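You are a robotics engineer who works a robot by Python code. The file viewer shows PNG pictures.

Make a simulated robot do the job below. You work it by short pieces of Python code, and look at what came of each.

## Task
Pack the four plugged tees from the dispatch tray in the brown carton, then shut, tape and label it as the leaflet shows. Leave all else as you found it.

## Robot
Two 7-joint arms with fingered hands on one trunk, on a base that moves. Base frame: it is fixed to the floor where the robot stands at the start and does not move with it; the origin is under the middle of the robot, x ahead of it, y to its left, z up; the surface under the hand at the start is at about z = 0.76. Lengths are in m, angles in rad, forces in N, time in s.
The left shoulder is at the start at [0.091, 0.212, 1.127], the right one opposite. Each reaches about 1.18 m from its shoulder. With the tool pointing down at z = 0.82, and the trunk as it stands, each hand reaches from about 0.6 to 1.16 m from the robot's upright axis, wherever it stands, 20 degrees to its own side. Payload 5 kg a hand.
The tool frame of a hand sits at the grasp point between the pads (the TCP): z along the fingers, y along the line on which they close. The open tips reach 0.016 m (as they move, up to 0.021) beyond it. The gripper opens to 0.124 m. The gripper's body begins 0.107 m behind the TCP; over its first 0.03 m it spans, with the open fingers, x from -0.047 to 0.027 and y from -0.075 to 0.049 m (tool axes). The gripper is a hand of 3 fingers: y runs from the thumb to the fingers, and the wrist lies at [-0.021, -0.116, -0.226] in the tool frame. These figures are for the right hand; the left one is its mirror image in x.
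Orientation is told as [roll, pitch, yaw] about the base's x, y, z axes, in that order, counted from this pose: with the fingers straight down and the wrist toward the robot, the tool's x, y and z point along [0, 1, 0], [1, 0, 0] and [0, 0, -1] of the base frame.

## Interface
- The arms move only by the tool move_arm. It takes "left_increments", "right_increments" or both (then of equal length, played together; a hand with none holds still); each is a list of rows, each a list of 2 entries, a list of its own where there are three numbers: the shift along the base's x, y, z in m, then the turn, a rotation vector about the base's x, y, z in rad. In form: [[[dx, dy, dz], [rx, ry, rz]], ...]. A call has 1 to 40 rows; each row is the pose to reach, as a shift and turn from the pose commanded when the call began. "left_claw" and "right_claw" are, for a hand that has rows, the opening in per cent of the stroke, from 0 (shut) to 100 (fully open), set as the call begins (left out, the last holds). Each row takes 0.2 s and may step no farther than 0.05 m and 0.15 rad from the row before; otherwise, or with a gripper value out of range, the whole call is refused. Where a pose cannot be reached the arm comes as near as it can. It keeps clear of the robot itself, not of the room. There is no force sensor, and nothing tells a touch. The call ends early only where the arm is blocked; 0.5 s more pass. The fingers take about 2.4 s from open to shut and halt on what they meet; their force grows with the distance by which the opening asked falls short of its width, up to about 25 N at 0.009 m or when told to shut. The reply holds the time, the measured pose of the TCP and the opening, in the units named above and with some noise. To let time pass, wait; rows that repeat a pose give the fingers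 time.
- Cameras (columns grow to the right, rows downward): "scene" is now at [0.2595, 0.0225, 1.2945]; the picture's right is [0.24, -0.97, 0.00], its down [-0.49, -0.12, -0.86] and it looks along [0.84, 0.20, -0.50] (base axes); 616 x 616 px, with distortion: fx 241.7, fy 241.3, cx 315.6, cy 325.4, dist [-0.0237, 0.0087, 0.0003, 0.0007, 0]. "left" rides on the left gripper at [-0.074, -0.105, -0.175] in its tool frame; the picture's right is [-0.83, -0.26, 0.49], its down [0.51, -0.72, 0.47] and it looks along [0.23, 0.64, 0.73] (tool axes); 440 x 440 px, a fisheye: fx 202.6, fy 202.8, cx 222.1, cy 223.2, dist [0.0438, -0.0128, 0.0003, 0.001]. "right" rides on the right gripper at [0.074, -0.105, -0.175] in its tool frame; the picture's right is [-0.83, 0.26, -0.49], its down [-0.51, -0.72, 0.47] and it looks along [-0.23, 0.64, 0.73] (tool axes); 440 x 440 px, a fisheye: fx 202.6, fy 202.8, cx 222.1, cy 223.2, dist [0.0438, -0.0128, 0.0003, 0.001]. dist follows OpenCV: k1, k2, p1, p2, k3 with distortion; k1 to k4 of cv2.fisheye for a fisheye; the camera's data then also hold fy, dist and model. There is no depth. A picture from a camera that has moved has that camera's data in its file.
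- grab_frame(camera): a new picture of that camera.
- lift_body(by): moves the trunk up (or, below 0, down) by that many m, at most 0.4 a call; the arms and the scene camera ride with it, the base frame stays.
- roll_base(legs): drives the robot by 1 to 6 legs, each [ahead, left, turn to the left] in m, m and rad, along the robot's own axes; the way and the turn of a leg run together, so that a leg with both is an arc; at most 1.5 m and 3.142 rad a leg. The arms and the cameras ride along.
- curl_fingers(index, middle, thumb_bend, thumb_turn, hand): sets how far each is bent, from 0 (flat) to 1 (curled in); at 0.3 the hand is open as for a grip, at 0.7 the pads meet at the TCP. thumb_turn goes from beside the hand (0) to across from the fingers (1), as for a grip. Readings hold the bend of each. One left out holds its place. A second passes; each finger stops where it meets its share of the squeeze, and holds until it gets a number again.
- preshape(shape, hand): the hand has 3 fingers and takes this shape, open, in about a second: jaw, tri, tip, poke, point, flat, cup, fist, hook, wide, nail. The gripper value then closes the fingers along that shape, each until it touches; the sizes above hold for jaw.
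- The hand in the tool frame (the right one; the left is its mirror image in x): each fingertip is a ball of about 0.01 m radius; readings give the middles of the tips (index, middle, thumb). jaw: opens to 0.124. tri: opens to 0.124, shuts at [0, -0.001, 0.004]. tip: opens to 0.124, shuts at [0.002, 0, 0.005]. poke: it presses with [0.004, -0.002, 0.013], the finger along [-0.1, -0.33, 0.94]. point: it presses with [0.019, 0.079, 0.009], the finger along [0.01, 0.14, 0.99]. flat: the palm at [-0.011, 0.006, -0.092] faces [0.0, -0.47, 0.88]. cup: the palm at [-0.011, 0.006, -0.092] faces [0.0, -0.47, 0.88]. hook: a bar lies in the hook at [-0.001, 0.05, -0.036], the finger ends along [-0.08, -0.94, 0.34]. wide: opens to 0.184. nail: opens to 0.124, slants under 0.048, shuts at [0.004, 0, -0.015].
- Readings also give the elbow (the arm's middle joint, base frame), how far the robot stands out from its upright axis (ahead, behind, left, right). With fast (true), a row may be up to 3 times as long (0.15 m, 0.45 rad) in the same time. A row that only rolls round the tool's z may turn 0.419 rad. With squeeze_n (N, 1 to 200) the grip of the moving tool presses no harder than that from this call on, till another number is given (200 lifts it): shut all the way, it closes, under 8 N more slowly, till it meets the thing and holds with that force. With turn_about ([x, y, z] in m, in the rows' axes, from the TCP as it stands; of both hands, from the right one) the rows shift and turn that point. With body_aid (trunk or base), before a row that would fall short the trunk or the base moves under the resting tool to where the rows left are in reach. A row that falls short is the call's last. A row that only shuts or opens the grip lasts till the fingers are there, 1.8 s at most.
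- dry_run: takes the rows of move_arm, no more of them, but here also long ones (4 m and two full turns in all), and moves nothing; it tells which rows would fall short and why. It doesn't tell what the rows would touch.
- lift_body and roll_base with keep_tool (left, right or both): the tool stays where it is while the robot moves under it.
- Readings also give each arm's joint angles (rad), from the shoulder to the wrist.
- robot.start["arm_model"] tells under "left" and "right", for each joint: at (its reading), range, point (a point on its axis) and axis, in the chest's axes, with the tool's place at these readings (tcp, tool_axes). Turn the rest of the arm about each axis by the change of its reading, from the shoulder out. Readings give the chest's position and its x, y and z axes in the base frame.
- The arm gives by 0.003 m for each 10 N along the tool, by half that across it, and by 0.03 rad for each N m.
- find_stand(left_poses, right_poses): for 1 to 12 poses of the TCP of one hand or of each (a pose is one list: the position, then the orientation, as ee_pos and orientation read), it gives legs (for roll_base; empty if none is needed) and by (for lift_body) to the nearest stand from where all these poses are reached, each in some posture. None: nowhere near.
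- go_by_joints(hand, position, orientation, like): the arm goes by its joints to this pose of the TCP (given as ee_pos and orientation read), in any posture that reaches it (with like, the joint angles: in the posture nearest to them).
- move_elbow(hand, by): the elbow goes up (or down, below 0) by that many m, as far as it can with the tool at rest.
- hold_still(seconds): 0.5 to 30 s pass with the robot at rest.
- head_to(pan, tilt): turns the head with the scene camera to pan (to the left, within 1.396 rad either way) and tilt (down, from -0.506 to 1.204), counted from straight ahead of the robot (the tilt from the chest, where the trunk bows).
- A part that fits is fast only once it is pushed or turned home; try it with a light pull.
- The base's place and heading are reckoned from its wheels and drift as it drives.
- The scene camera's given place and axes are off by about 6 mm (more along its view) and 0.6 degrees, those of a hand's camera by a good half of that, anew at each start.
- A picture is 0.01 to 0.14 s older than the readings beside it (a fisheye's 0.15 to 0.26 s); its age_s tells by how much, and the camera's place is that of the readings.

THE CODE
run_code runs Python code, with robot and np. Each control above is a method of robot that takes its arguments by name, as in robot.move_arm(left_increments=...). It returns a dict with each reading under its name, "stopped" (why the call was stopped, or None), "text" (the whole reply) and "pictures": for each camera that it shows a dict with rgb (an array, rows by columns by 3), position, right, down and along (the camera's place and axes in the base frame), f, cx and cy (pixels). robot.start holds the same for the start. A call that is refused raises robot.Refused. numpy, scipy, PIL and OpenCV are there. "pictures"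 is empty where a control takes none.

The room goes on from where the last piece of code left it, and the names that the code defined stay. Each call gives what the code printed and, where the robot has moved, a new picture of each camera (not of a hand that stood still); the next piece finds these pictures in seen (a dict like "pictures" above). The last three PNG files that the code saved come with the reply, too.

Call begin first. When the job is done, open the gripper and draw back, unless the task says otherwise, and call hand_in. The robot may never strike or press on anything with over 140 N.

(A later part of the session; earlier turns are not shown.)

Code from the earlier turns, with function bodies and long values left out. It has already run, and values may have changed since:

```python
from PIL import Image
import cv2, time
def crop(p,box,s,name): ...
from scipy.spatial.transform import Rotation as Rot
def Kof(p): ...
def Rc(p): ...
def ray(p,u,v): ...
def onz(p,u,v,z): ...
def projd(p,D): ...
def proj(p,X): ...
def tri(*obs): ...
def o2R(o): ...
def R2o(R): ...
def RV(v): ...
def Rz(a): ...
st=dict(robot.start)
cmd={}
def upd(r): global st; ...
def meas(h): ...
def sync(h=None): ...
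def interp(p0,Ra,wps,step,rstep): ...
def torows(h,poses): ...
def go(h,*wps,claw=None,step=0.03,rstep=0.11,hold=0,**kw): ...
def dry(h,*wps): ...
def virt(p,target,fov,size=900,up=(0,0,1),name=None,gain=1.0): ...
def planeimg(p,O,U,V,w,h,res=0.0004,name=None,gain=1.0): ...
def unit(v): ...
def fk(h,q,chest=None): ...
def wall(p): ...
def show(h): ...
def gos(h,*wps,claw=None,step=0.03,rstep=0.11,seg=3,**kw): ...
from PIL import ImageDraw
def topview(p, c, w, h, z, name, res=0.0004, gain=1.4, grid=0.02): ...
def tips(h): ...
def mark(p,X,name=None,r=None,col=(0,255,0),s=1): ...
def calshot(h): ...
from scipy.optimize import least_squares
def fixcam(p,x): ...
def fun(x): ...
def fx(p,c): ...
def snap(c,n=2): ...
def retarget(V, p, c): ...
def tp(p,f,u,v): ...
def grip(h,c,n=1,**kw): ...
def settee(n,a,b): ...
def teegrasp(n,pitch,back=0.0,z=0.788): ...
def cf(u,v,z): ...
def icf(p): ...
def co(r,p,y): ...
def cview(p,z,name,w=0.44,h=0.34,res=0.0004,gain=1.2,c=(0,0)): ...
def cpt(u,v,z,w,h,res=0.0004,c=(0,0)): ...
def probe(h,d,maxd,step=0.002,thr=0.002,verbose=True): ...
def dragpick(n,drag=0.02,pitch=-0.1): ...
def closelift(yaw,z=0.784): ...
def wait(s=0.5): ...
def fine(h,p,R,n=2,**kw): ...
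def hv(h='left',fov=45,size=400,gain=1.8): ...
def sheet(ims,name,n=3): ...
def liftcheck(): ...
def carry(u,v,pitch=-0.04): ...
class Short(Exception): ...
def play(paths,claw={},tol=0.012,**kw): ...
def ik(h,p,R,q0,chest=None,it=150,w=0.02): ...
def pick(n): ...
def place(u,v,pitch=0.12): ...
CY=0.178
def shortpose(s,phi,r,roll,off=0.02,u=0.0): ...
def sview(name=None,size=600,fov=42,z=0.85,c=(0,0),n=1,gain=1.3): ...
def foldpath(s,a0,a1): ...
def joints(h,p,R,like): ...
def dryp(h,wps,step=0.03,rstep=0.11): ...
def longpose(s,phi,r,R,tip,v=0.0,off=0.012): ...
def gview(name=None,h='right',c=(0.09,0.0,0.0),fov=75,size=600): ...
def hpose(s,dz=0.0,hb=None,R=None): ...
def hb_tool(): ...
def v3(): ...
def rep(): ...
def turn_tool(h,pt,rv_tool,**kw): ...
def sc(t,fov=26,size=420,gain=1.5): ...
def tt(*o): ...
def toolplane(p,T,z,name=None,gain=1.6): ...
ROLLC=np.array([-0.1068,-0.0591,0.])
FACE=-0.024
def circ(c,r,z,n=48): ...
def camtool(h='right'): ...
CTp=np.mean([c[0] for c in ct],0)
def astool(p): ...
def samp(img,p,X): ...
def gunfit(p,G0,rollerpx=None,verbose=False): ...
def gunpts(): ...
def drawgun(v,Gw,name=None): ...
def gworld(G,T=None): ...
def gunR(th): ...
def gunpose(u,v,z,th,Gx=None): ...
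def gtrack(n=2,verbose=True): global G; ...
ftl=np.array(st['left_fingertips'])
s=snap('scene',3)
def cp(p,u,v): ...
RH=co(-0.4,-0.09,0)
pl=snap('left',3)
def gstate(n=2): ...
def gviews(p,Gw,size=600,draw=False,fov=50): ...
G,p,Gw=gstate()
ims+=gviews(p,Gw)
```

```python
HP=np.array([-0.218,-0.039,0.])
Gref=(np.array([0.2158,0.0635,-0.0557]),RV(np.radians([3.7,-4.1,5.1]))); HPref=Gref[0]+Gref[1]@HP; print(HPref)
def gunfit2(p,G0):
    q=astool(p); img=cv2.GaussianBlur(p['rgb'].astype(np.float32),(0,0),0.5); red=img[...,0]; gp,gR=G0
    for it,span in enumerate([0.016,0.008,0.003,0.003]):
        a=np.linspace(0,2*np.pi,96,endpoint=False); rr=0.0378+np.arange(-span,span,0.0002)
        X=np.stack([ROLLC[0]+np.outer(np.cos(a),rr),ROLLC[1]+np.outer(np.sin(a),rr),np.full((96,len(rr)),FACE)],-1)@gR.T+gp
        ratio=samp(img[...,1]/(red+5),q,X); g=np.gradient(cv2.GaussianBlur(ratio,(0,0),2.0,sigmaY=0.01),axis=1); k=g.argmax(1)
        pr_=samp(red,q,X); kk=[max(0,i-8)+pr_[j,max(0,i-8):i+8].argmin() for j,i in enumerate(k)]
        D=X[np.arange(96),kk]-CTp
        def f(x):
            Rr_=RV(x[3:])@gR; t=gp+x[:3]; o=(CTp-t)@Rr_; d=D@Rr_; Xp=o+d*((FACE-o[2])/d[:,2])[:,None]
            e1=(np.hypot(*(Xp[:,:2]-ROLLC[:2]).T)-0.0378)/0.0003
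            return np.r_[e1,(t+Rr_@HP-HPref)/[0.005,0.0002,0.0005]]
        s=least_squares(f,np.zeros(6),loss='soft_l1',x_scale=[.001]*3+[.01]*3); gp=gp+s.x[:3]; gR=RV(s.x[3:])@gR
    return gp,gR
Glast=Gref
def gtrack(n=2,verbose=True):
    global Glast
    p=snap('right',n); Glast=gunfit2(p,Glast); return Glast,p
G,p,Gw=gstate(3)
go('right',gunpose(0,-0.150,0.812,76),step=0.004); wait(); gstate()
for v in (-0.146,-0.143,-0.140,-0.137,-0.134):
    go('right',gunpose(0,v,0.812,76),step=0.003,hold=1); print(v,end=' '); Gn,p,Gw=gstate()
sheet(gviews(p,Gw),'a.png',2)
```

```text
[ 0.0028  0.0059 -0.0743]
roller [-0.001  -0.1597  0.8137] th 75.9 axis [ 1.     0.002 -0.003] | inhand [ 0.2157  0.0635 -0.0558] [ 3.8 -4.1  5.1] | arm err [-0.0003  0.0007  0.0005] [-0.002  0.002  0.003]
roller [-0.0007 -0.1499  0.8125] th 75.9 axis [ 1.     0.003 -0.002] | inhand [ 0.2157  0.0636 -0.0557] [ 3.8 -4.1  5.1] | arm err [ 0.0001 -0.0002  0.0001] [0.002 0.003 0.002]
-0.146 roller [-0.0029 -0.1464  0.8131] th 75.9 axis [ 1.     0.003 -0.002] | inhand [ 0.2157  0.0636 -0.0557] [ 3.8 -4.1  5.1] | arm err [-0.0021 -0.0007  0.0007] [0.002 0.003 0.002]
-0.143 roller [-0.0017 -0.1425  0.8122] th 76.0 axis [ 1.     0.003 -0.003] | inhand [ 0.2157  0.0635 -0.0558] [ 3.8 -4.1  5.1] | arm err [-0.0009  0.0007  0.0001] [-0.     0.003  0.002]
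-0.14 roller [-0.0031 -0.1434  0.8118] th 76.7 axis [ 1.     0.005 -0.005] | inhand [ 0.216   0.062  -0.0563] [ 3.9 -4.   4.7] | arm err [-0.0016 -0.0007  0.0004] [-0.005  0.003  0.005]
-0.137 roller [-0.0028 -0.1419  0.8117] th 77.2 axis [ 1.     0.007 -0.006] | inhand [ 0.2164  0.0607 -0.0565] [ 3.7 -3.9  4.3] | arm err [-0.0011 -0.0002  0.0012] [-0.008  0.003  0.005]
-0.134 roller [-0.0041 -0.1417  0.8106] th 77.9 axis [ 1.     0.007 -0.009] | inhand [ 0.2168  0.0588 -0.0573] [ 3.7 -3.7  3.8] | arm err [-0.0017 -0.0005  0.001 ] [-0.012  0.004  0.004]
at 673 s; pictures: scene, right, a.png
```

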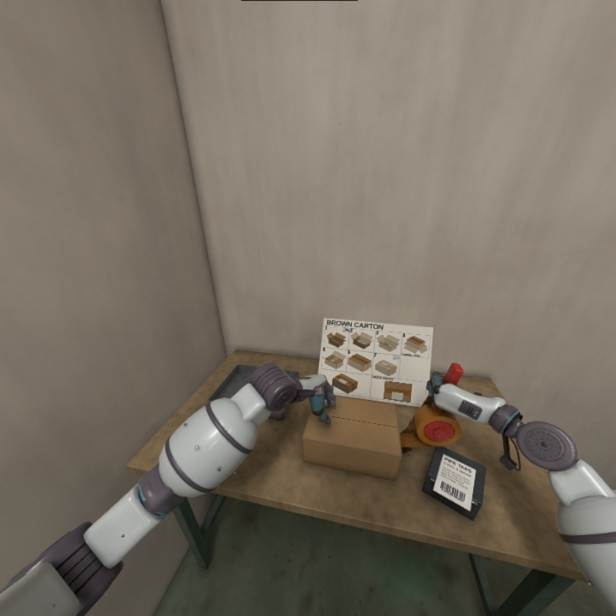

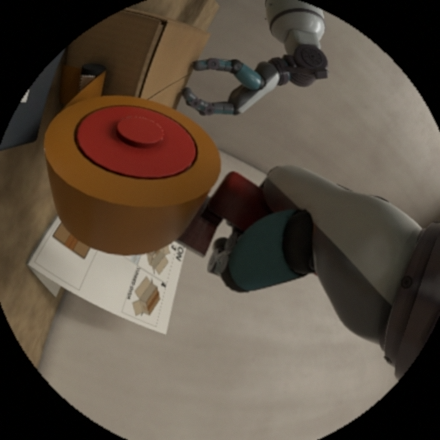

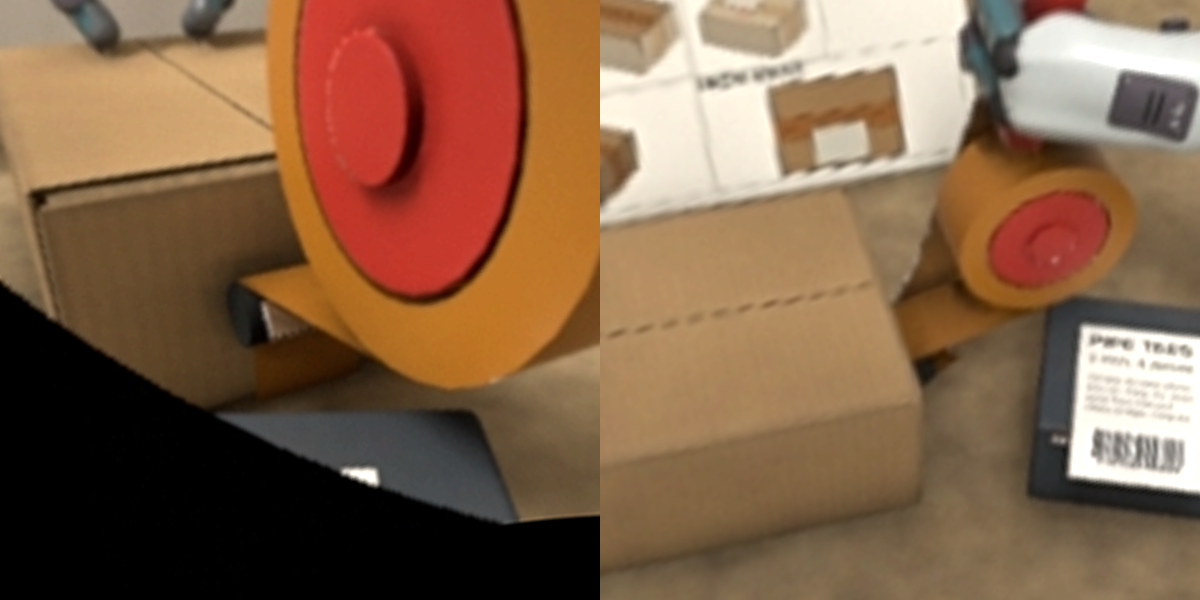

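```python
for v in (-0.131,-0.128):
    go('right',gunpose(0.002,v,0.812,76),step=0.003,hold=1); print(v,end=' '); Gn,p,Gw=gstate()
wait(1.0)
ims=[]
for z in (0.822,0.832,0.842):
    go('right',gunpose(0.002,-0.128,z,76),step=0.0025,hold=1); print(z,end=' '); Gn,p,Gw=gstate(); ims.append(virt(p,cf(0,-0.13,0.82),40,600,gain=2.0)['rgb'])
ims.append(gviews(p,Gw)[1]); sheet(ims,'a.png',2); show('left')
```

```text
-0.131 roller [-0.0042 -0.1432  0.8091] th 79.2 axis [ 1.     0.011 -0.016] | inhand [ 0.2174  0.0551 -0.0586] [ 3.8 -3.4  2.8] | arm err [-0.0021 -0.      0.0009] [-0.017  0.006  0.008]
-0.128 roller [-0.0029 -0.1426  0.808 ] th 80.0 axis [ 1.     0.012 -0.017] | inhand [ 0.2178  0.0527 -0.0593] [ 3.8 -3.3  2.2] | arm err [-0.0003  0.0004  0.0006] [-0.019  0.005  0.008]
0.822 roller [-0.0031 -0.1436  0.8177] th 80.2 axis [ 1.     0.011 -0.016] | inhand [ 0.2179  0.0525 -0.0593] [ 3.8 -3.2  2.2] | arm err [-0.0009 -0.0001  0.0007] [-0.021  0.003  0.007]
0.832 roller [-0.0018 -0.1443  0.8273] th 80.5 axis [ 1.     0.009 -0.018] | inhand [ 0.2181  0.0514 -0.0596] [ 4.  -3.1  1.9] | arm err [0.0006 0.0003 0.0007] [-0.021  0.003  0.007]
0.842 roller [-0.0037 -0.1438  0.8383] th 80.2 axis [ 1.     0.01  -0.018] | inhand [ 0.218   0.0521 -0.0596] [ 3.9 -3.1  2. ] | arm err [-0.0013 -0.0002  0.0013] [-0.019  0.003  0.007]
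left [0.6411 0.1431 0.884 ] [-0.398 -0.096  0.177] w 0.0429 err [0.0003 0.0023 0.0048] q [0.963, 0.545, -0.518, 1.958, 0.567, -1.246, 0.82] elb [0.1323, 0.4113, 0.8874] wall 0.272 0.519
at 680 s; pictures: scene, right, a.png
```

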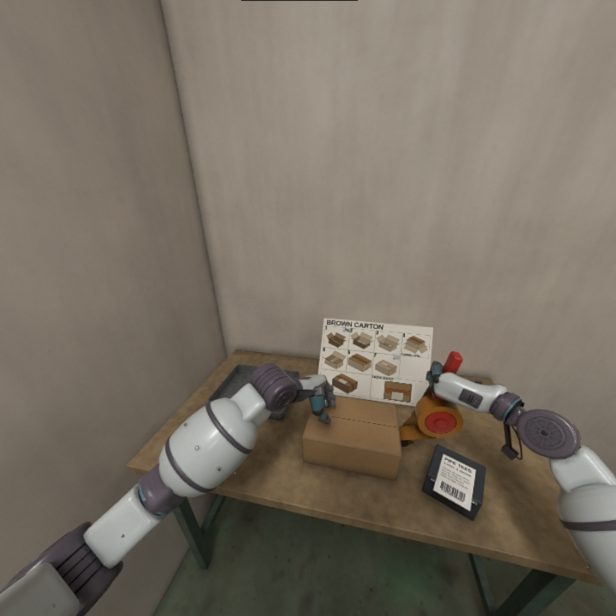

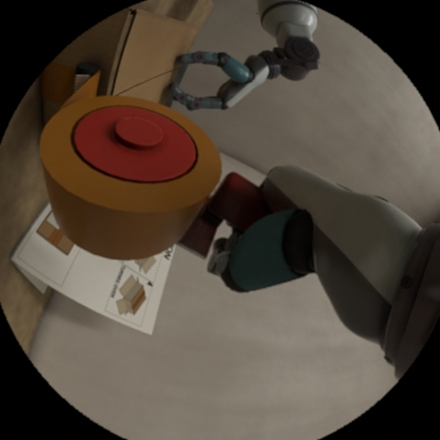

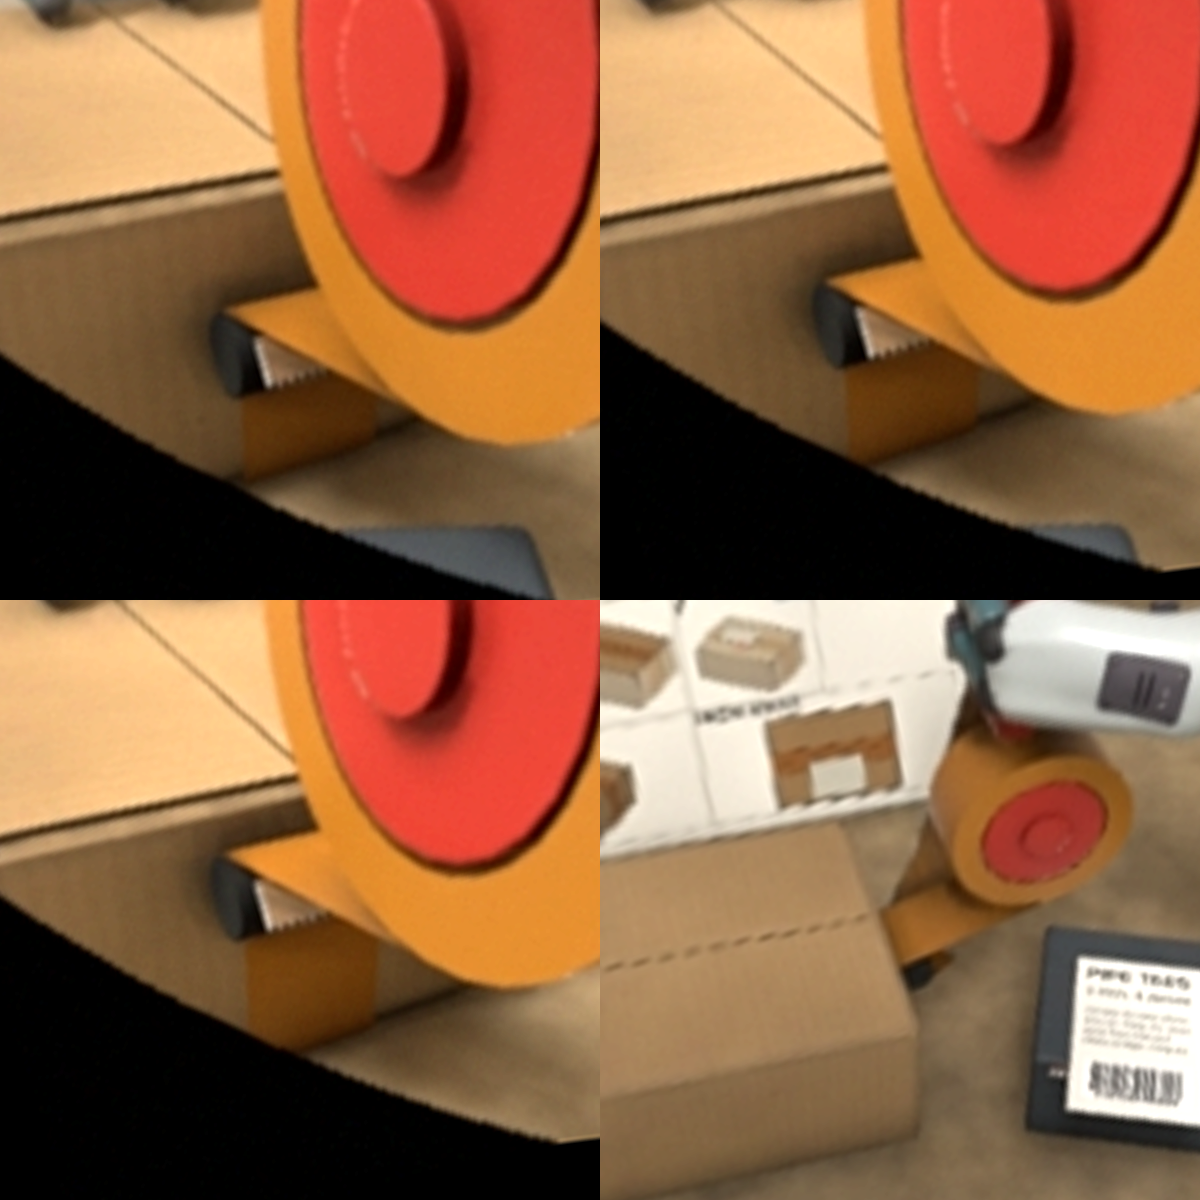

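```python
def wallview(p,side,name=None,gain=2.2):
    res=0.00025; Uv=Rz(CY)@[1,0,0]; O=cf(0.09*side,0.131*side,0.89)
    I=Image.fromarray(planeimg(p,O,-side*Uv,[0,0,-1],0.18,0.14,res,None,gain)); d=ImageDraw.Draw(I,'RGBA')
    for z in np.arange(0.76,0.89,0.01):
        y=(0.89-z)/res; d.line([(0,y),(40,y)],fill=(0,255,255,160)); d.text((2,y-10),'%.2f'%z,fill=(255,255,0,255))
    for u in (-0.024,0,0.024): d.line([((0.09+u)/res,0),((0.09+u)/res,30)],fill=(0,255,255,200))
    if name: I.save(name)
    return np.array(I)
go('right',gunpose(0.003,-0.128,0.856,76),step=0.0025,hold=1); Gn,p,Gw=gstate(4)
wallview(p,-1,'a.png'); virt(snap('scene',4),Gw[0],12,600,gain=1.6,name='b.png');
```

```text
roller [-0.0014 -0.1439  0.8516] th 80.3 axis [ 1.     0.009 -0.019] | inhand [ 0.218   0.0516 -0.0599] [ 4.  -3.1  1.9] | arm err [0.0003 0.0001 0.0007] [-0.019  0.003  0.007]
at 681 s; pictures: scene, right, a.png, b.png
```

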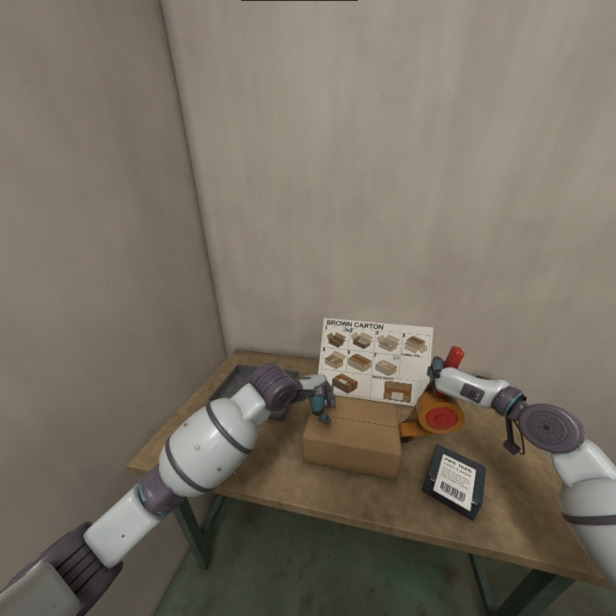

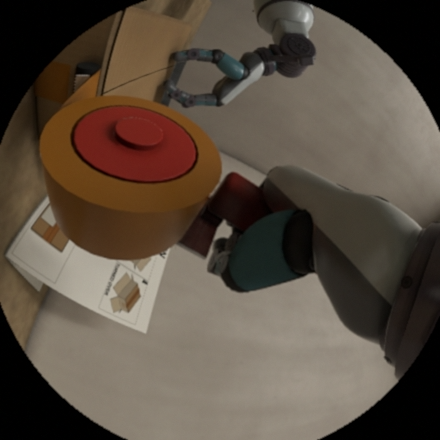

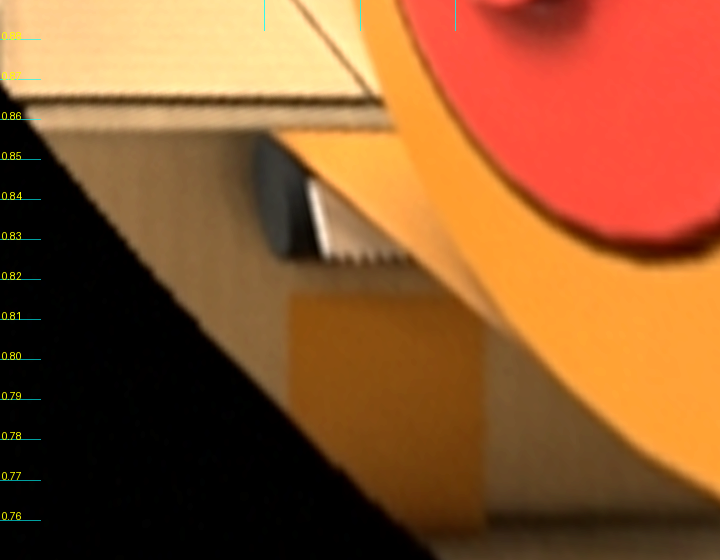

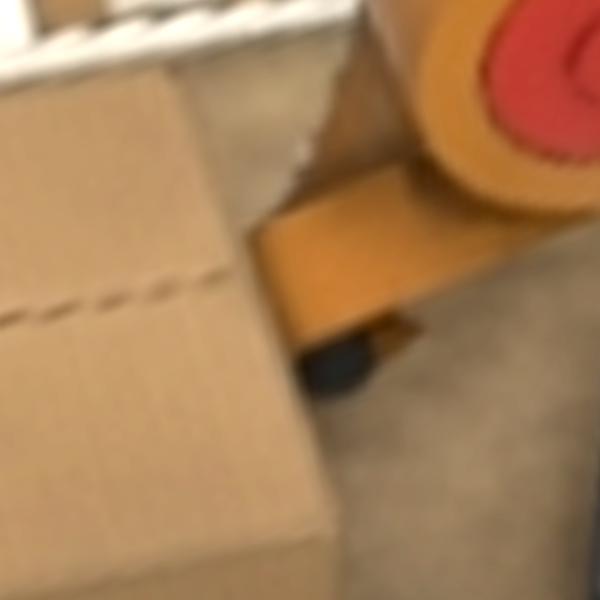

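```python
go('right',gunpose(0.002,-0.152,0.856,76),step=0.006); wait(); G,p,Gw=gstate(3)
go('right',gunpose(0.002,-0.152,0.814,73),step=0.008); wait(); G,p,Gw=gstate(3)
def nose(Gw,size=400): return virt(snap('scene',3),Gw[0],10,size,gain=1.8)['rgb']
ims=[nose(Gw)]
for v in (-0.142,-0.134,-0.128,-0.122,-0.116):
    go('right',gunpose(0.002,v,0.815,73),step=0.003,hold=2); print(v,end=' '); Gn,p,Gw=gstate(); ims.append(nose(Gw))
    if abs(Rot.from_matrix(meas('right')[1]@cmd['right'][1].T).as_rotvec()@Rz(CY)[:,0])>0.05: break
sheet(ims,'a.png',3); print(st['right_fingertips']); show('left')
```

```text
roller [-0.0019 -0.1529  0.8553] th 76.8 axis [ 1.     0.002 -0.013] | inhand [ 0.2165  0.0604 -0.0576] [ 3.9 -3.6  4.3] | arm err [-0.001   0.0023  0.0001] [0.    0.005 0.002]
roller [ 0.0013 -0.153   0.8145] th 73.1 axis [1.    0.006 0.001] | inhand [ 0.2165  0.0605 -0.0578] [ 3.9 -3.5  4.3] | arm err [-0.0003 -0.0004  0.0008] [-0.002 -0.001  0.004]
-0.142 roller [ 0.0008 -0.1442  0.8157] th 73.6 axis [1.    0.006 0.   ] | inhand [ 0.2168  0.0586 -0.058 ] [ 4.  -3.5  3.8] | arm err [-0.0005  0.0006  0.0017] [-0.002 -0.001  0.008]
-0.134 roller [-0.0002 -0.1429  0.8108] th 75.7 axis [ 1.     0.008 -0.006] | inhand [ 0.2178  0.0535 -0.0593] [ 4.1 -3.2  2.4] | arm err [-0.0002  0.0015 -0.0002] [-0.014  0.     0.01 ]
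-0.128 roller [-0.002  -0.1434  0.8085] th 77.3 axis [ 1.     0.011 -0.011] | inhand [ 0.2184  0.049  -0.0605] [ 4.2 -2.9  1.2] | arm err [-0.0006  0.0009 -0.0004] [-0.021  0.001  0.013]
-0.122 roller [-0.0018 -0.1433  0.8084] th 78.7 axis [ 1.     0.009 -0.015] | inhand [ 0.219   0.0447 -0.0619] [ 4.4 -2.5  0.1] | arm err [0.0002 0.0001 0.0014] [-0.025 -0.002  0.014]
-0.116 roller [-0.0036 -0.1444  0.8074] th 80.3 axis [ 1.     0.007 -0.02 ] | inhand [ 0.2195  0.0398 -0.0626] [ 4.8 -2.4 -1.2] | arm err [-0.0006 -0.0012  0.0019] [-0.029  0.001  0.016]
[[0.0079, -0.0079, -0.0618], [-0.0129, -0.0081, -0.07], [0.0111, 0.0124, -0.0111]]
left [0.6411 0.1431 0.884 ] [-0.398 -0.096  0.177] w 0.0429 err [0.0003 0.0023 0.0048] q [0.963, 0.545, -0.518, 1.958, 0.567, -1.248, 0.82] elb [0.1323, 0.4113, 0.8874] wall 0.272 0.519
at 691 s; pictures: scene, right, a.png
```

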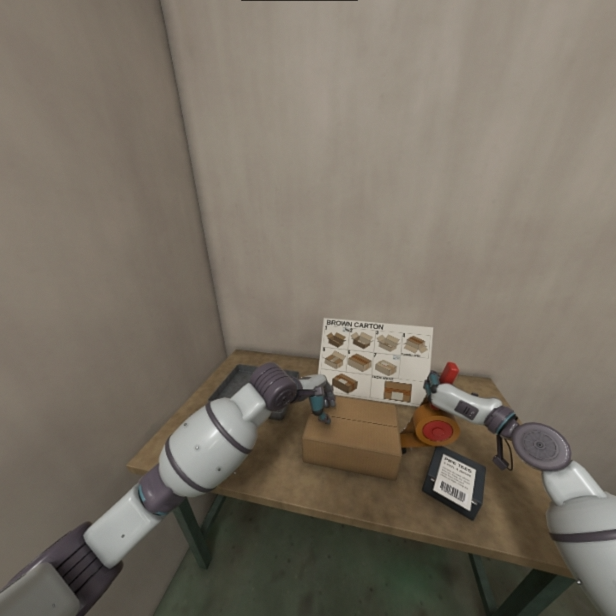

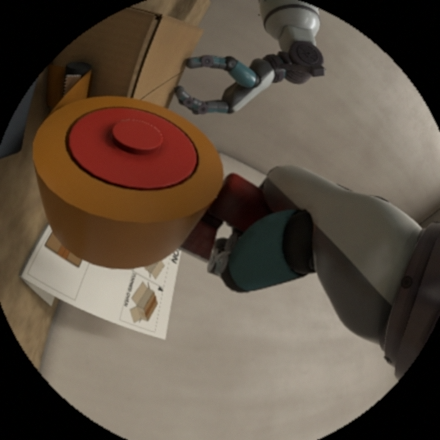

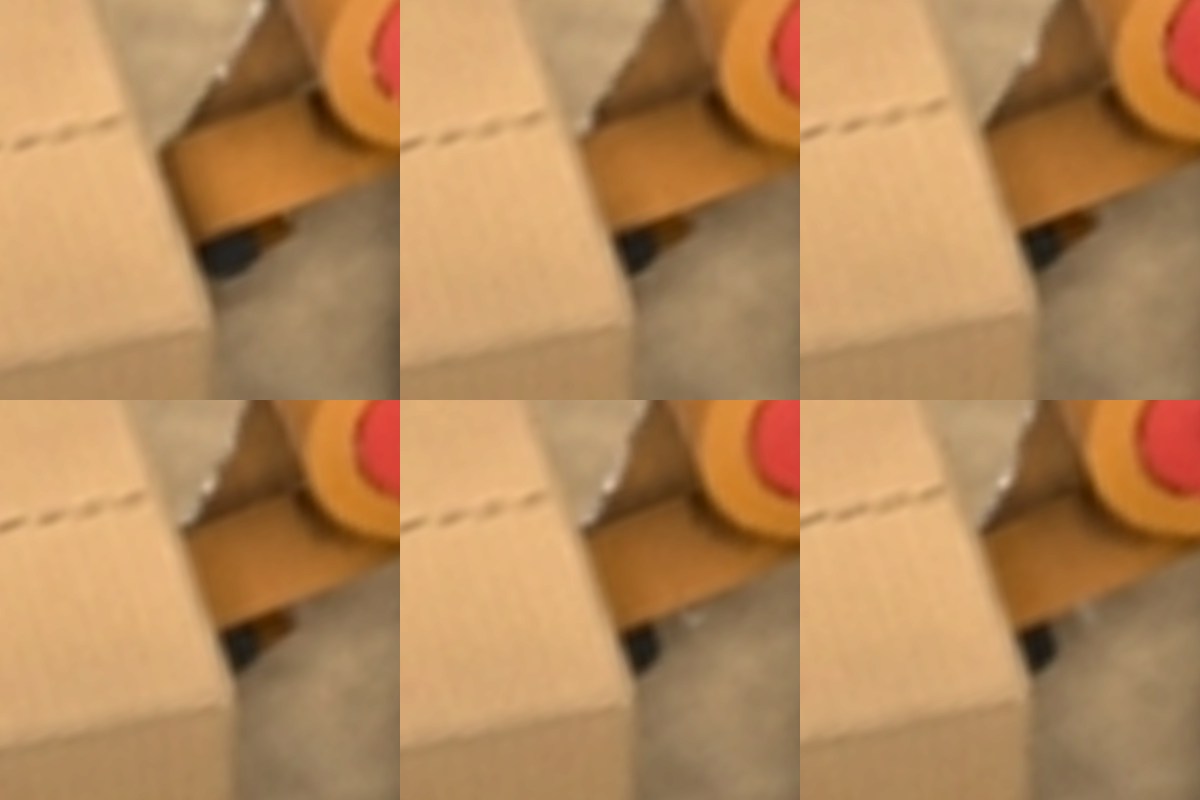

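```python
for z in (0.825,0.84,0.855):
    go('right',gunpose(0.003,-0.115,z,73),step=0.0025,hold=1); print(z,end=' '); Gn,p,Gw=gstate()
Gn,p,Gw=gstate(4); wallview(p,-1,'a.png'); sheet([nose(Gw,500)],'b.png',1); show('left')
```

```text
0.825 roller [-0.0025 -0.1446  0.814 ] th 80.6 axis [ 1.     0.006 -0.021] | inhand [ 0.2196  0.0393 -0.0632] [ 4.7 -2.2 -1.3] | arm err [-0.0005 -0.0012 -0.0009] [-0.033 -0.001  0.015]
0.84 roller [-0.0008 -0.1433  0.8307] th 80.4 axis [ 1.     0.007 -0.021] | inhand [ 0.2197  0.039  -0.0634] [ 4.9 -2.1 -1.4] | arm err [ 0.0011 -0.0006  0.0007] [-0.028 -0.003  0.017]
0.855 roller [-0.0037 -0.1444  0.8463] th 80.4 axis [ 1.     0.003 -0.024] | inhand [ 0.2197  0.0389 -0.0634] [ 4.9 -2.1 -1.4] | arm err [-0.0012 -0.0019  0.0011] [-0.027  0.     0.014]
roller [-0.0036 -0.1444  0.8464] th 80.4 axis [ 1.     0.003 -0.024] | inhand [ 0.2197  0.0389 -0.0634] [ 4.9 -2.1 -1.4] | arm err [-0.0012 -0.0019  0.0011] [-0.027  0.     0.014]
left [0.6411 0.1431 0.884 ] [-0.398 -0.096  0.177] w 0.0429 err [0.0003 0.0023 0.0048] q [0.963, 0.545, -0.518, 1.958, 0.567, -1.248, 0.82] elb [0.1323, 0.4113, 0.8874] wall 0.272 0.519
at 695 s; pictures: scene, right, a.png, b.png
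```

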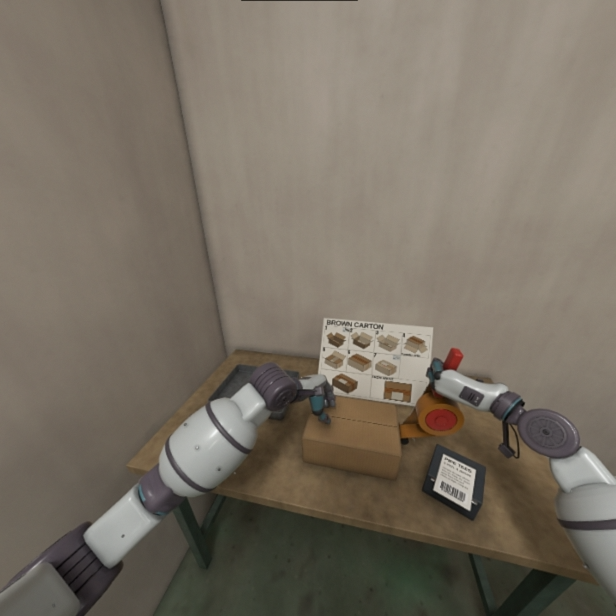

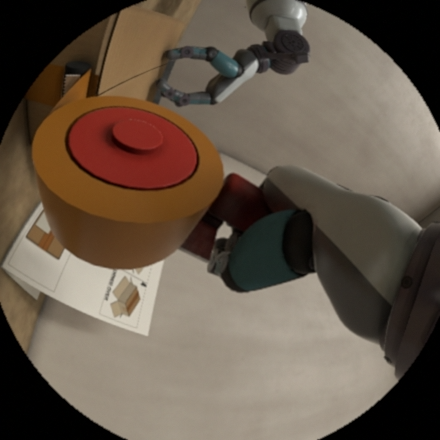

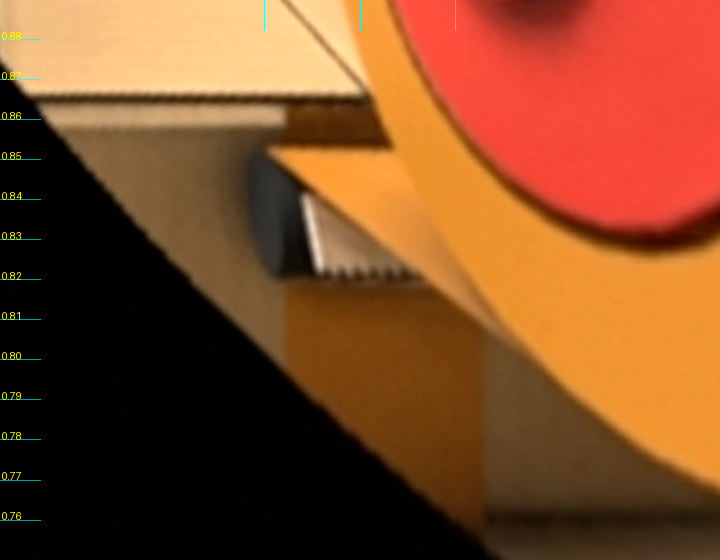

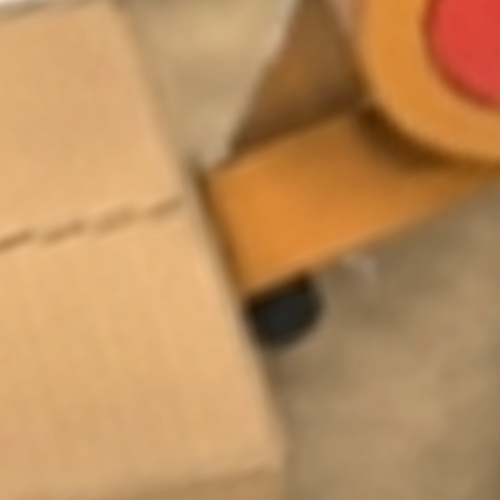

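```python
GC=G   # pose used for commands
for v,z,th in [(-0.115,0.865,74),(-0.115,0.872,75),(-0.115,0.877,76),(-0.115,0.880,77),(-0.113,0.882,78),(-0.108,0.882,79),(-0.102,0.880,80)]:
    go('right',gunpose(0.003,v,z,th,GC),step=0.003,hold=1); print(v,z,end=' '); Gn,p,Gw=gstate()
sheet(gviews(p,Gw),'a.png',2); show('left'); show('right')
```

```text
-0.115 0.865 roller [-0.0025 -0.1449  0.8566] th 81.7 axis [ 1.     0.003 -0.027] | inhand [ 0.2198  0.0375 -0.0635] [ 4.9 -2.2 -1.8] | arm err [ 0.0008 -0.001   0.0009] [-0.026  0.004  0.015]
-0.115 0.872 roller [-0.0048 -0.1384  0.8682] th 81.3 axis [ 1.     0.004 -0.031] | inhand [ 0.2195  0.04   -0.0632] [ 4.9 -2.1 -1.2] | arm err [-0.001   0.0005  0.0031] [-0.013  0.008  0.016]
-0.115 0.877 roller [ 0.0004 -0.1164  0.8757] th 76.9 axis [ 1.    -0.004 -0.01 ] | inhand [ 0.2174  0.0563 -0.0597] [ 4.3 -3.   3.2] | arm err [-0.0007  0.0018 -0.0003] [0.005 0.001 0.001]
-0.115 0.88 roller [-0.0006 -0.1177  0.8798] th 78.2 axis [ 1.    -0.007 -0.015] | inhand [ 0.2173  0.0565 -0.0595] [ 4.3 -3.1  3.2] | arm err [-0.0009  0.0014  0.0007] [-0.001  0.006 -0.001]
-0.113 0.882 roller [ 0.0009 -0.1158  0.8822] th 79.1 axis [ 1.    -0.007 -0.008] | inhand [ 0.2173  0.0566 -0.0596] [ 4.3 -3.1  3.2] | arm err [-0.0008  0.0012  0.0016] [-0.001 -0.001 -0.001]
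-0.108 0.882 roller [ 0.0001 -0.1107  0.8813] th 79.8 axis [ 1.    -0.004 -0.015] | inhand [ 0.2172  0.0572 -0.0595] [ 4.2 -3.1  3.4] | arm err [ 0.0001  0.0003 -0.0003] [0.002 0.007 0.001]
-0.102 0.88 roller [ 0.0013 -0.1066  0.8788] th 81.2 axis [ 1.    -0.003 -0.005] | inhand [ 0.2173  0.0568 -0.0594] [ 4.3 -3.1  3.3] | arm err [-0.0006 -0.0001  0.0002] [-0.002 -0.003  0.003]
left [0.641  0.1432 0.884 ] [-0.398 -0.096  0.177] w 0.0429 err [0.0002 0.0024 0.0048] q [0.963, 0.545, -0.518, 1.958, 0.567, -1.248, 0.82] elb [0.1323, 0.4113, 0.8874] wall 0.273 0.520
right [ 0.7606 -0.092   1.0862] [-1.521 -0.099  1.822] w 0.0402 err [-0.0005 -0.0002  0.0002] q [0.897, 0.621, -0.297, 1.984, 1.143, -0.548, -1.73] elb [0.2641, -0.5029, 0.9031]
at 703 s; pictures: scene, right, a.png
```

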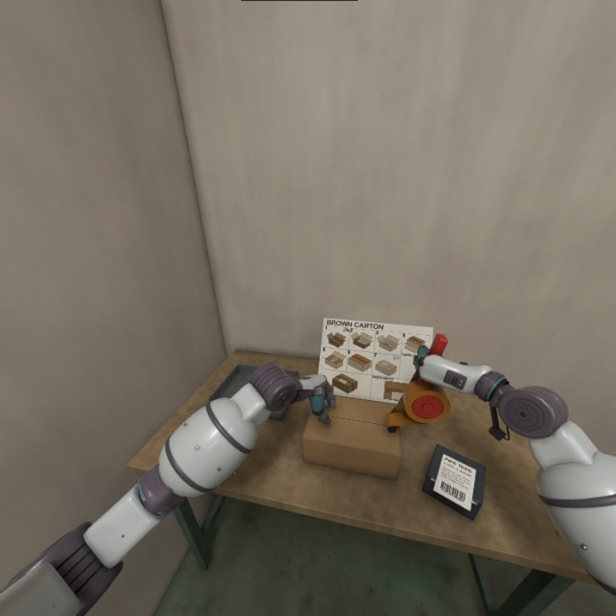

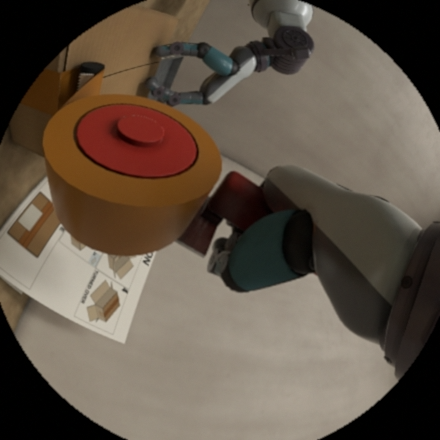

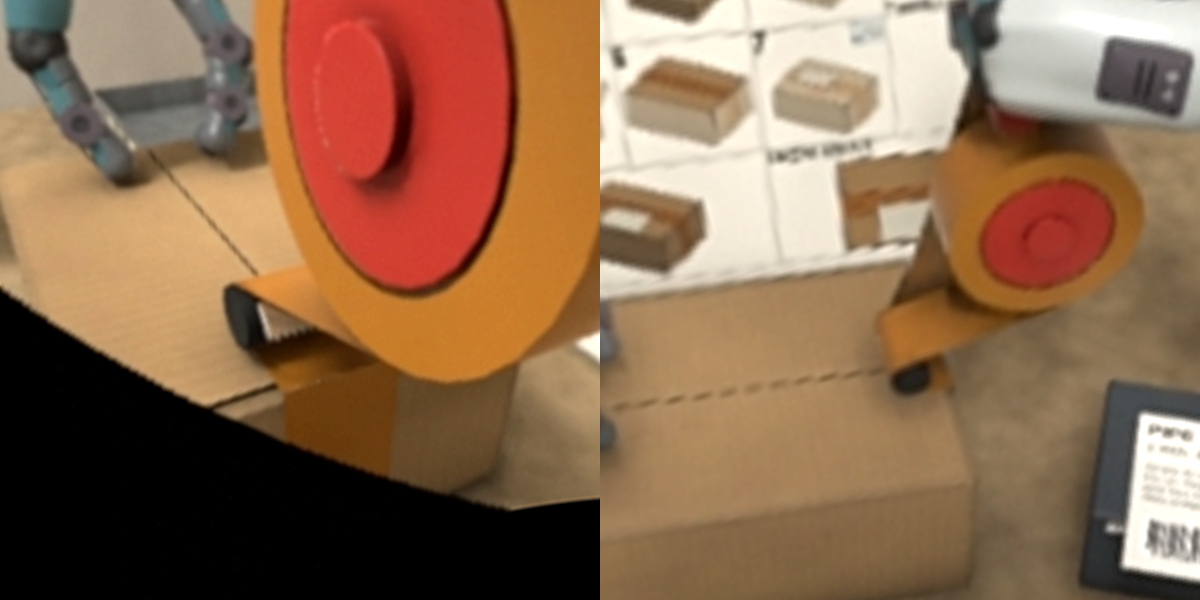

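```python
GC=Gn
go('right',gunpose(0.001,-0.107,0.880,100,GC),step=0.006,rstep=0.03,hold=1); Gn,p,Gw=gstate(); show('right')
for z in (0.877,0.875,0.873,0.871):
    go('right',gunpose(0.001,-0.107,z,100,GC),step=0.002,hold=1); print(z,end=' '); Gn,p,Gw=gstate()
sheet(gviews(p,Gw),'a.png',2); show('left')
```

```text
roller [ 0.0002 -0.1025  0.8802] th 98.7 axis [ 1.     0.004 -0.002] | inhand [ 0.2167  0.0607 -0.0591] [ 4.  -3.2  4.3] | arm err [-0.0005 -0.0003  0.0004] [0.004 0.002 0.001]
right [ 0.7465 -0.0229  1.1003] [-1.499  0.225  1.828] w 0.0402 err [-0.0004 -0.0003  0.0004] q [1.051, 0.548, -0.433, 2.035, 0.815, -0.841, -1.641] elb [0.3201, -0.4603, 0.9137] 
0.877 roller [ 0.0004 -0.1028  0.8778] th 98.7 axis [ 1.     0.004 -0.003] | inhand [ 0.2167  0.0607 -0.059 ] [ 4.  -3.2  4.3] | arm err [-0.0002 -0.0006  0.0011] [0.004 0.002 0.001]
0.875 roller [ 0.0003 -0.1015  0.8758] th 98.7 axis [ 1.     0.004 -0.002] | inhand [ 0.2167  0.0607 -0.059 ] [ 4.1 -3.2  4.3] | arm err [-0.0005  0.0007  0.001 ] [0.004 0.002 0.001]
0.873 roller [-0.0005 -0.1018  0.8726] th 98.7 axis [ 1.     0.004 -0.002] | inhand [ 0.2167  0.0608 -0.0589] [ 4.  -3.2  4.3] | arm err [-0.0013  0.0003 -0.0002] [0.004 0.002 0.001]
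0.871 roller [-0.0006 -0.1025  0.8723] th 98.6 axis [ 1.    -0.    -0.003] | inhand [ 0.2164  0.061  -0.058 ] [ 4.1 -3.5  4.4] | arm err [-0.001  -0.0012  0.0009] [ 0.005  0.008 -0.004]
left [0.6409 0.1431 0.884 ] [-0.398 -0.096  0.177] w 0.0429 err [0.0001 0.0023 0.0048] q [0.963, 0.545, -0.518, 1.958, 0.567, -1.246, 0.82] elb [0.1323, 0.4113, 0.8874] wall 0.273 0.520
at 709 s; pictures: scene, right, a.png
```

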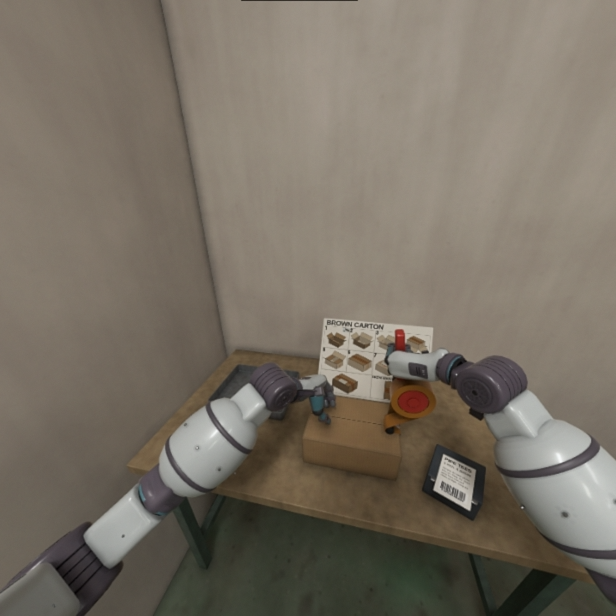

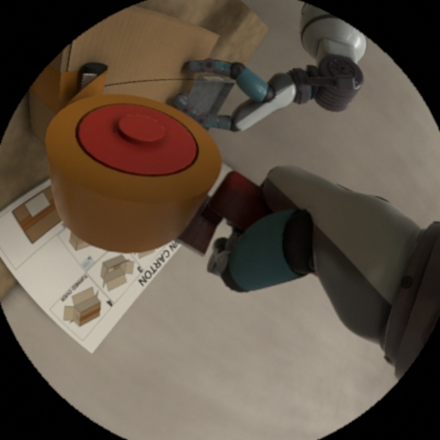

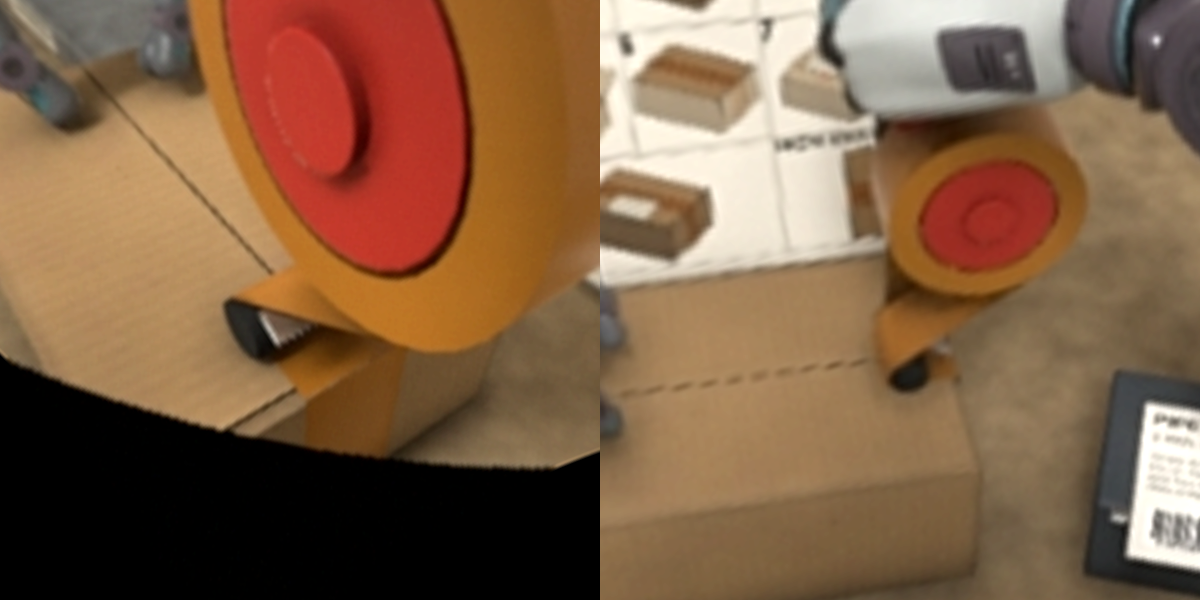

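```python
for z in (0.868,0.865,0.862):
    go('right',gunpose(0.001,-0.110,z,102,GC),step=0.002,hold=1); print(z,end=' '); Gn,p,Gw=gstate()
sheet(gviews(p,Gw),'a.png',2); show('left')
```

```text
0.868 roller [-0.0016 -0.1017  0.873 ] th 99.9 axis [ 1.     0.009 -0.005] | inhand [ 0.2159  0.0629 -0.057 ] [ 4.  -3.8  4.9] | arm err [-0.0016  0.0003  0.0044] [0.008 0.014 0.003]
0.865 roller [ 0.0002 -0.1018  0.8733] th 100.0 axis [ 1.     0.008 -0.005] | inhand [ 0.2157  0.0626 -0.0555] [ 4.1 -4.1  4.9] | arm err [0.0003 0.0008 0.0071] [0.006 0.021 0.003]
0.862 roller [-0.0018 -0.1031  0.8733] th 100.0 axis [ 1.     0.005 -0.007] | inhand [ 0.2157  0.0619 -0.0548] [ 4.3 -4.3  4.7] | arm err [-0.0012 -0.0005  0.0095] [0.009 0.027 0.002]
left [0.6405 0.1431 0.8838] [-0.4   -0.098  0.177] w 0.0433 err [-0.0003  0.0023  0.0046] q [0.962, 0.545, -0.518, 1.958, 0.565, -1.243, 0.82] elb [0.1325, 0.4133, 0.8919] wall 0.272 0.519
at 712 s; pictures: scene, right, a.png
```

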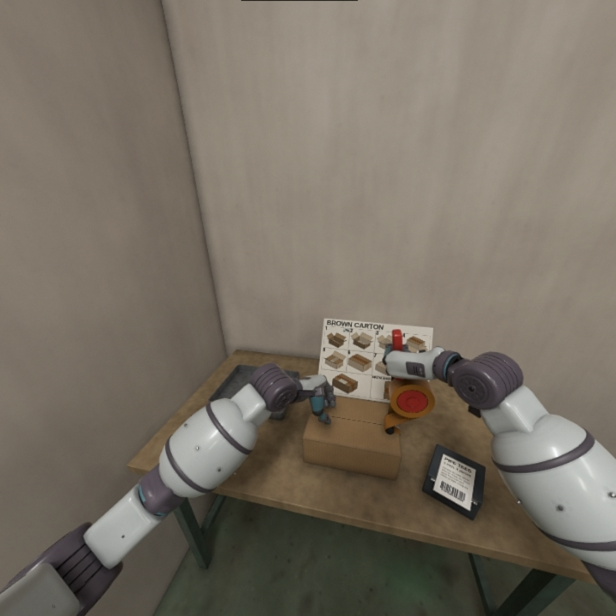

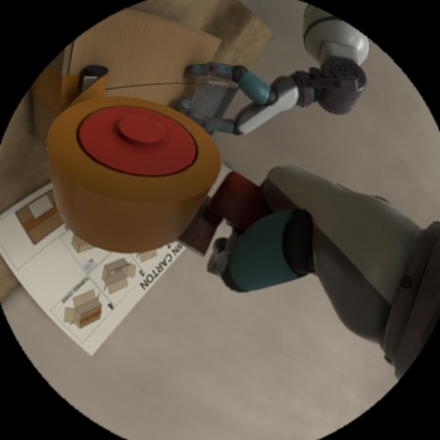

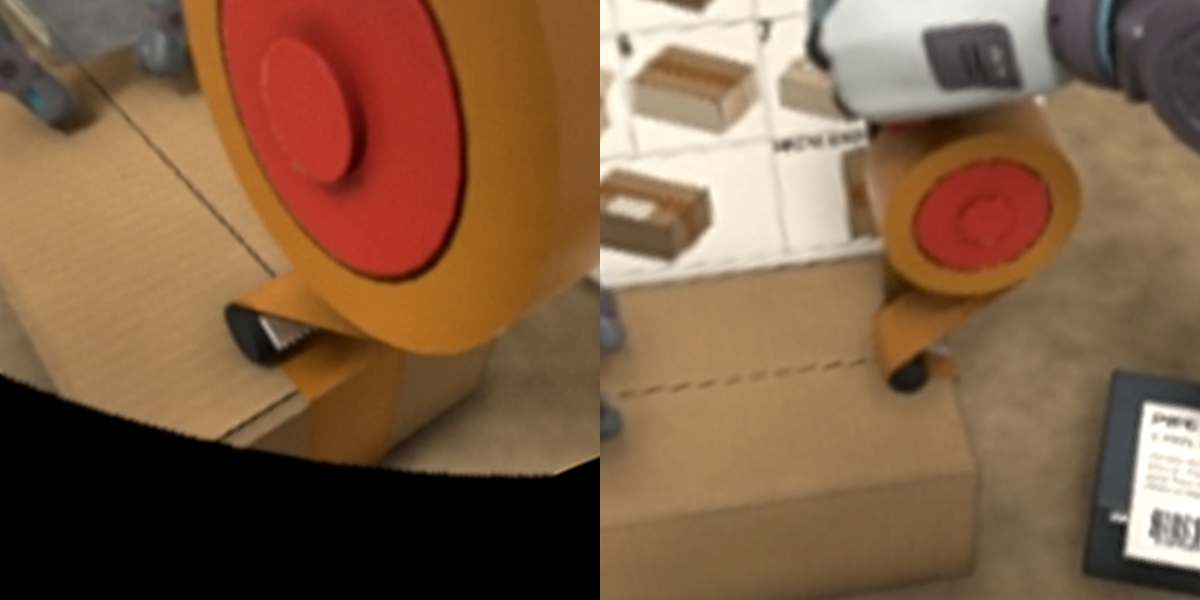

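```python
zc=0.8695
go('right',gunpose(0.001,-0.110,zc,103,GC),step=0.004,hold=1); Gn,p,Gw=gstate()
def rolltop(vs,ths,target=0.003):
    global zc,uc
    for v,th in zip(vs,ths):
        go('right',gunpose(uc,v,zc,th,GC),step=0.003,rstep=0.02,hold=1); print('v %.3f zc %.4f'%(v,zc),end=' '); Gn,p,Gw=gstate()
        ez=(meas('right')[0]-cmd['right'][0])[2]
        zc+=np.clip(0.5*(ez-target),-0.001,0.001); uc-=np.clip(0.4*icf(Gw[0])[0],-0.001,0.001)
    return Gn,p,Gw
uc=0.001
Gn,p,Gw=rolltop([-0.095,-0.08,-0.065,-0.05],[104,105,105,105])
sheet(gviews(p,Gw),'a.png',2); show('left')
```

```text
roller [-0.0024 -0.1029  0.8742] th 100.9 axis [ 1.     0.006 -0.011] | inhand [ 0.2159  0.0628 -0.0571] [ 4.  -3.8  4.9] | arm err [-0.0009 -0.001   0.0037] [ 0.008  0.02  -0.001]
v -0.095 zc 0.8695 roller [-0.0032 -0.0914  0.8722] th 103.5 axis [ 1.     0.009 -0.016] | inhand [ 0.2167  0.0596 -0.0583] [ 4.  -3.4  4. ] | arm err [-0.0011  0.002   0.0015] [-0.005  0.019  0.004]
v -0.080 zc 0.8688 roller [-0.0032 -0.0805  0.8738] th 105.3 axis [ 1.     0.006 -0.022] | inhand [ 0.217   0.0574 -0.0595] [ 4.1 -3.1  3.4] | arm err [-0.0005  0.001   0.0031] [-0.009  0.022  0.004]
v -0.065 zc 0.8688 roller [-0.0018 -0.0661  0.8735] th 105.2 axis [ 1.     0.009 -0.021] | inhand [ 0.2169  0.0577 -0.0592] [ 4.1 -3.2  3.5] | arm err [-0.0003  0.0002  0.0028] [-0.009  0.022  0.006]
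v -0.050 zc 0.8687 roller [-0.0019 -0.0526  0.8724] th 105.5 axis [ 1.     0.011 -0.023] | inhand [ 0.217   0.0569 -0.0594] [ 4.1 -3.2  3.3] | arm err [-0.0006 -0.0001  0.0015] [-0.01   0.023  0.007]
left [0.6414 0.1433 0.8843] [-0.4   -0.096  0.176] w 0.0433 err [0.0006 0.0025 0.0051] q [0.962, 0.545, -0.518, 1.957, 0.569, -1.244, 0.819] elb [0.1318, 0.4094, 0.8927] wall 0.273 0.519
at 720 s; pictures: scene, right, a.png
```

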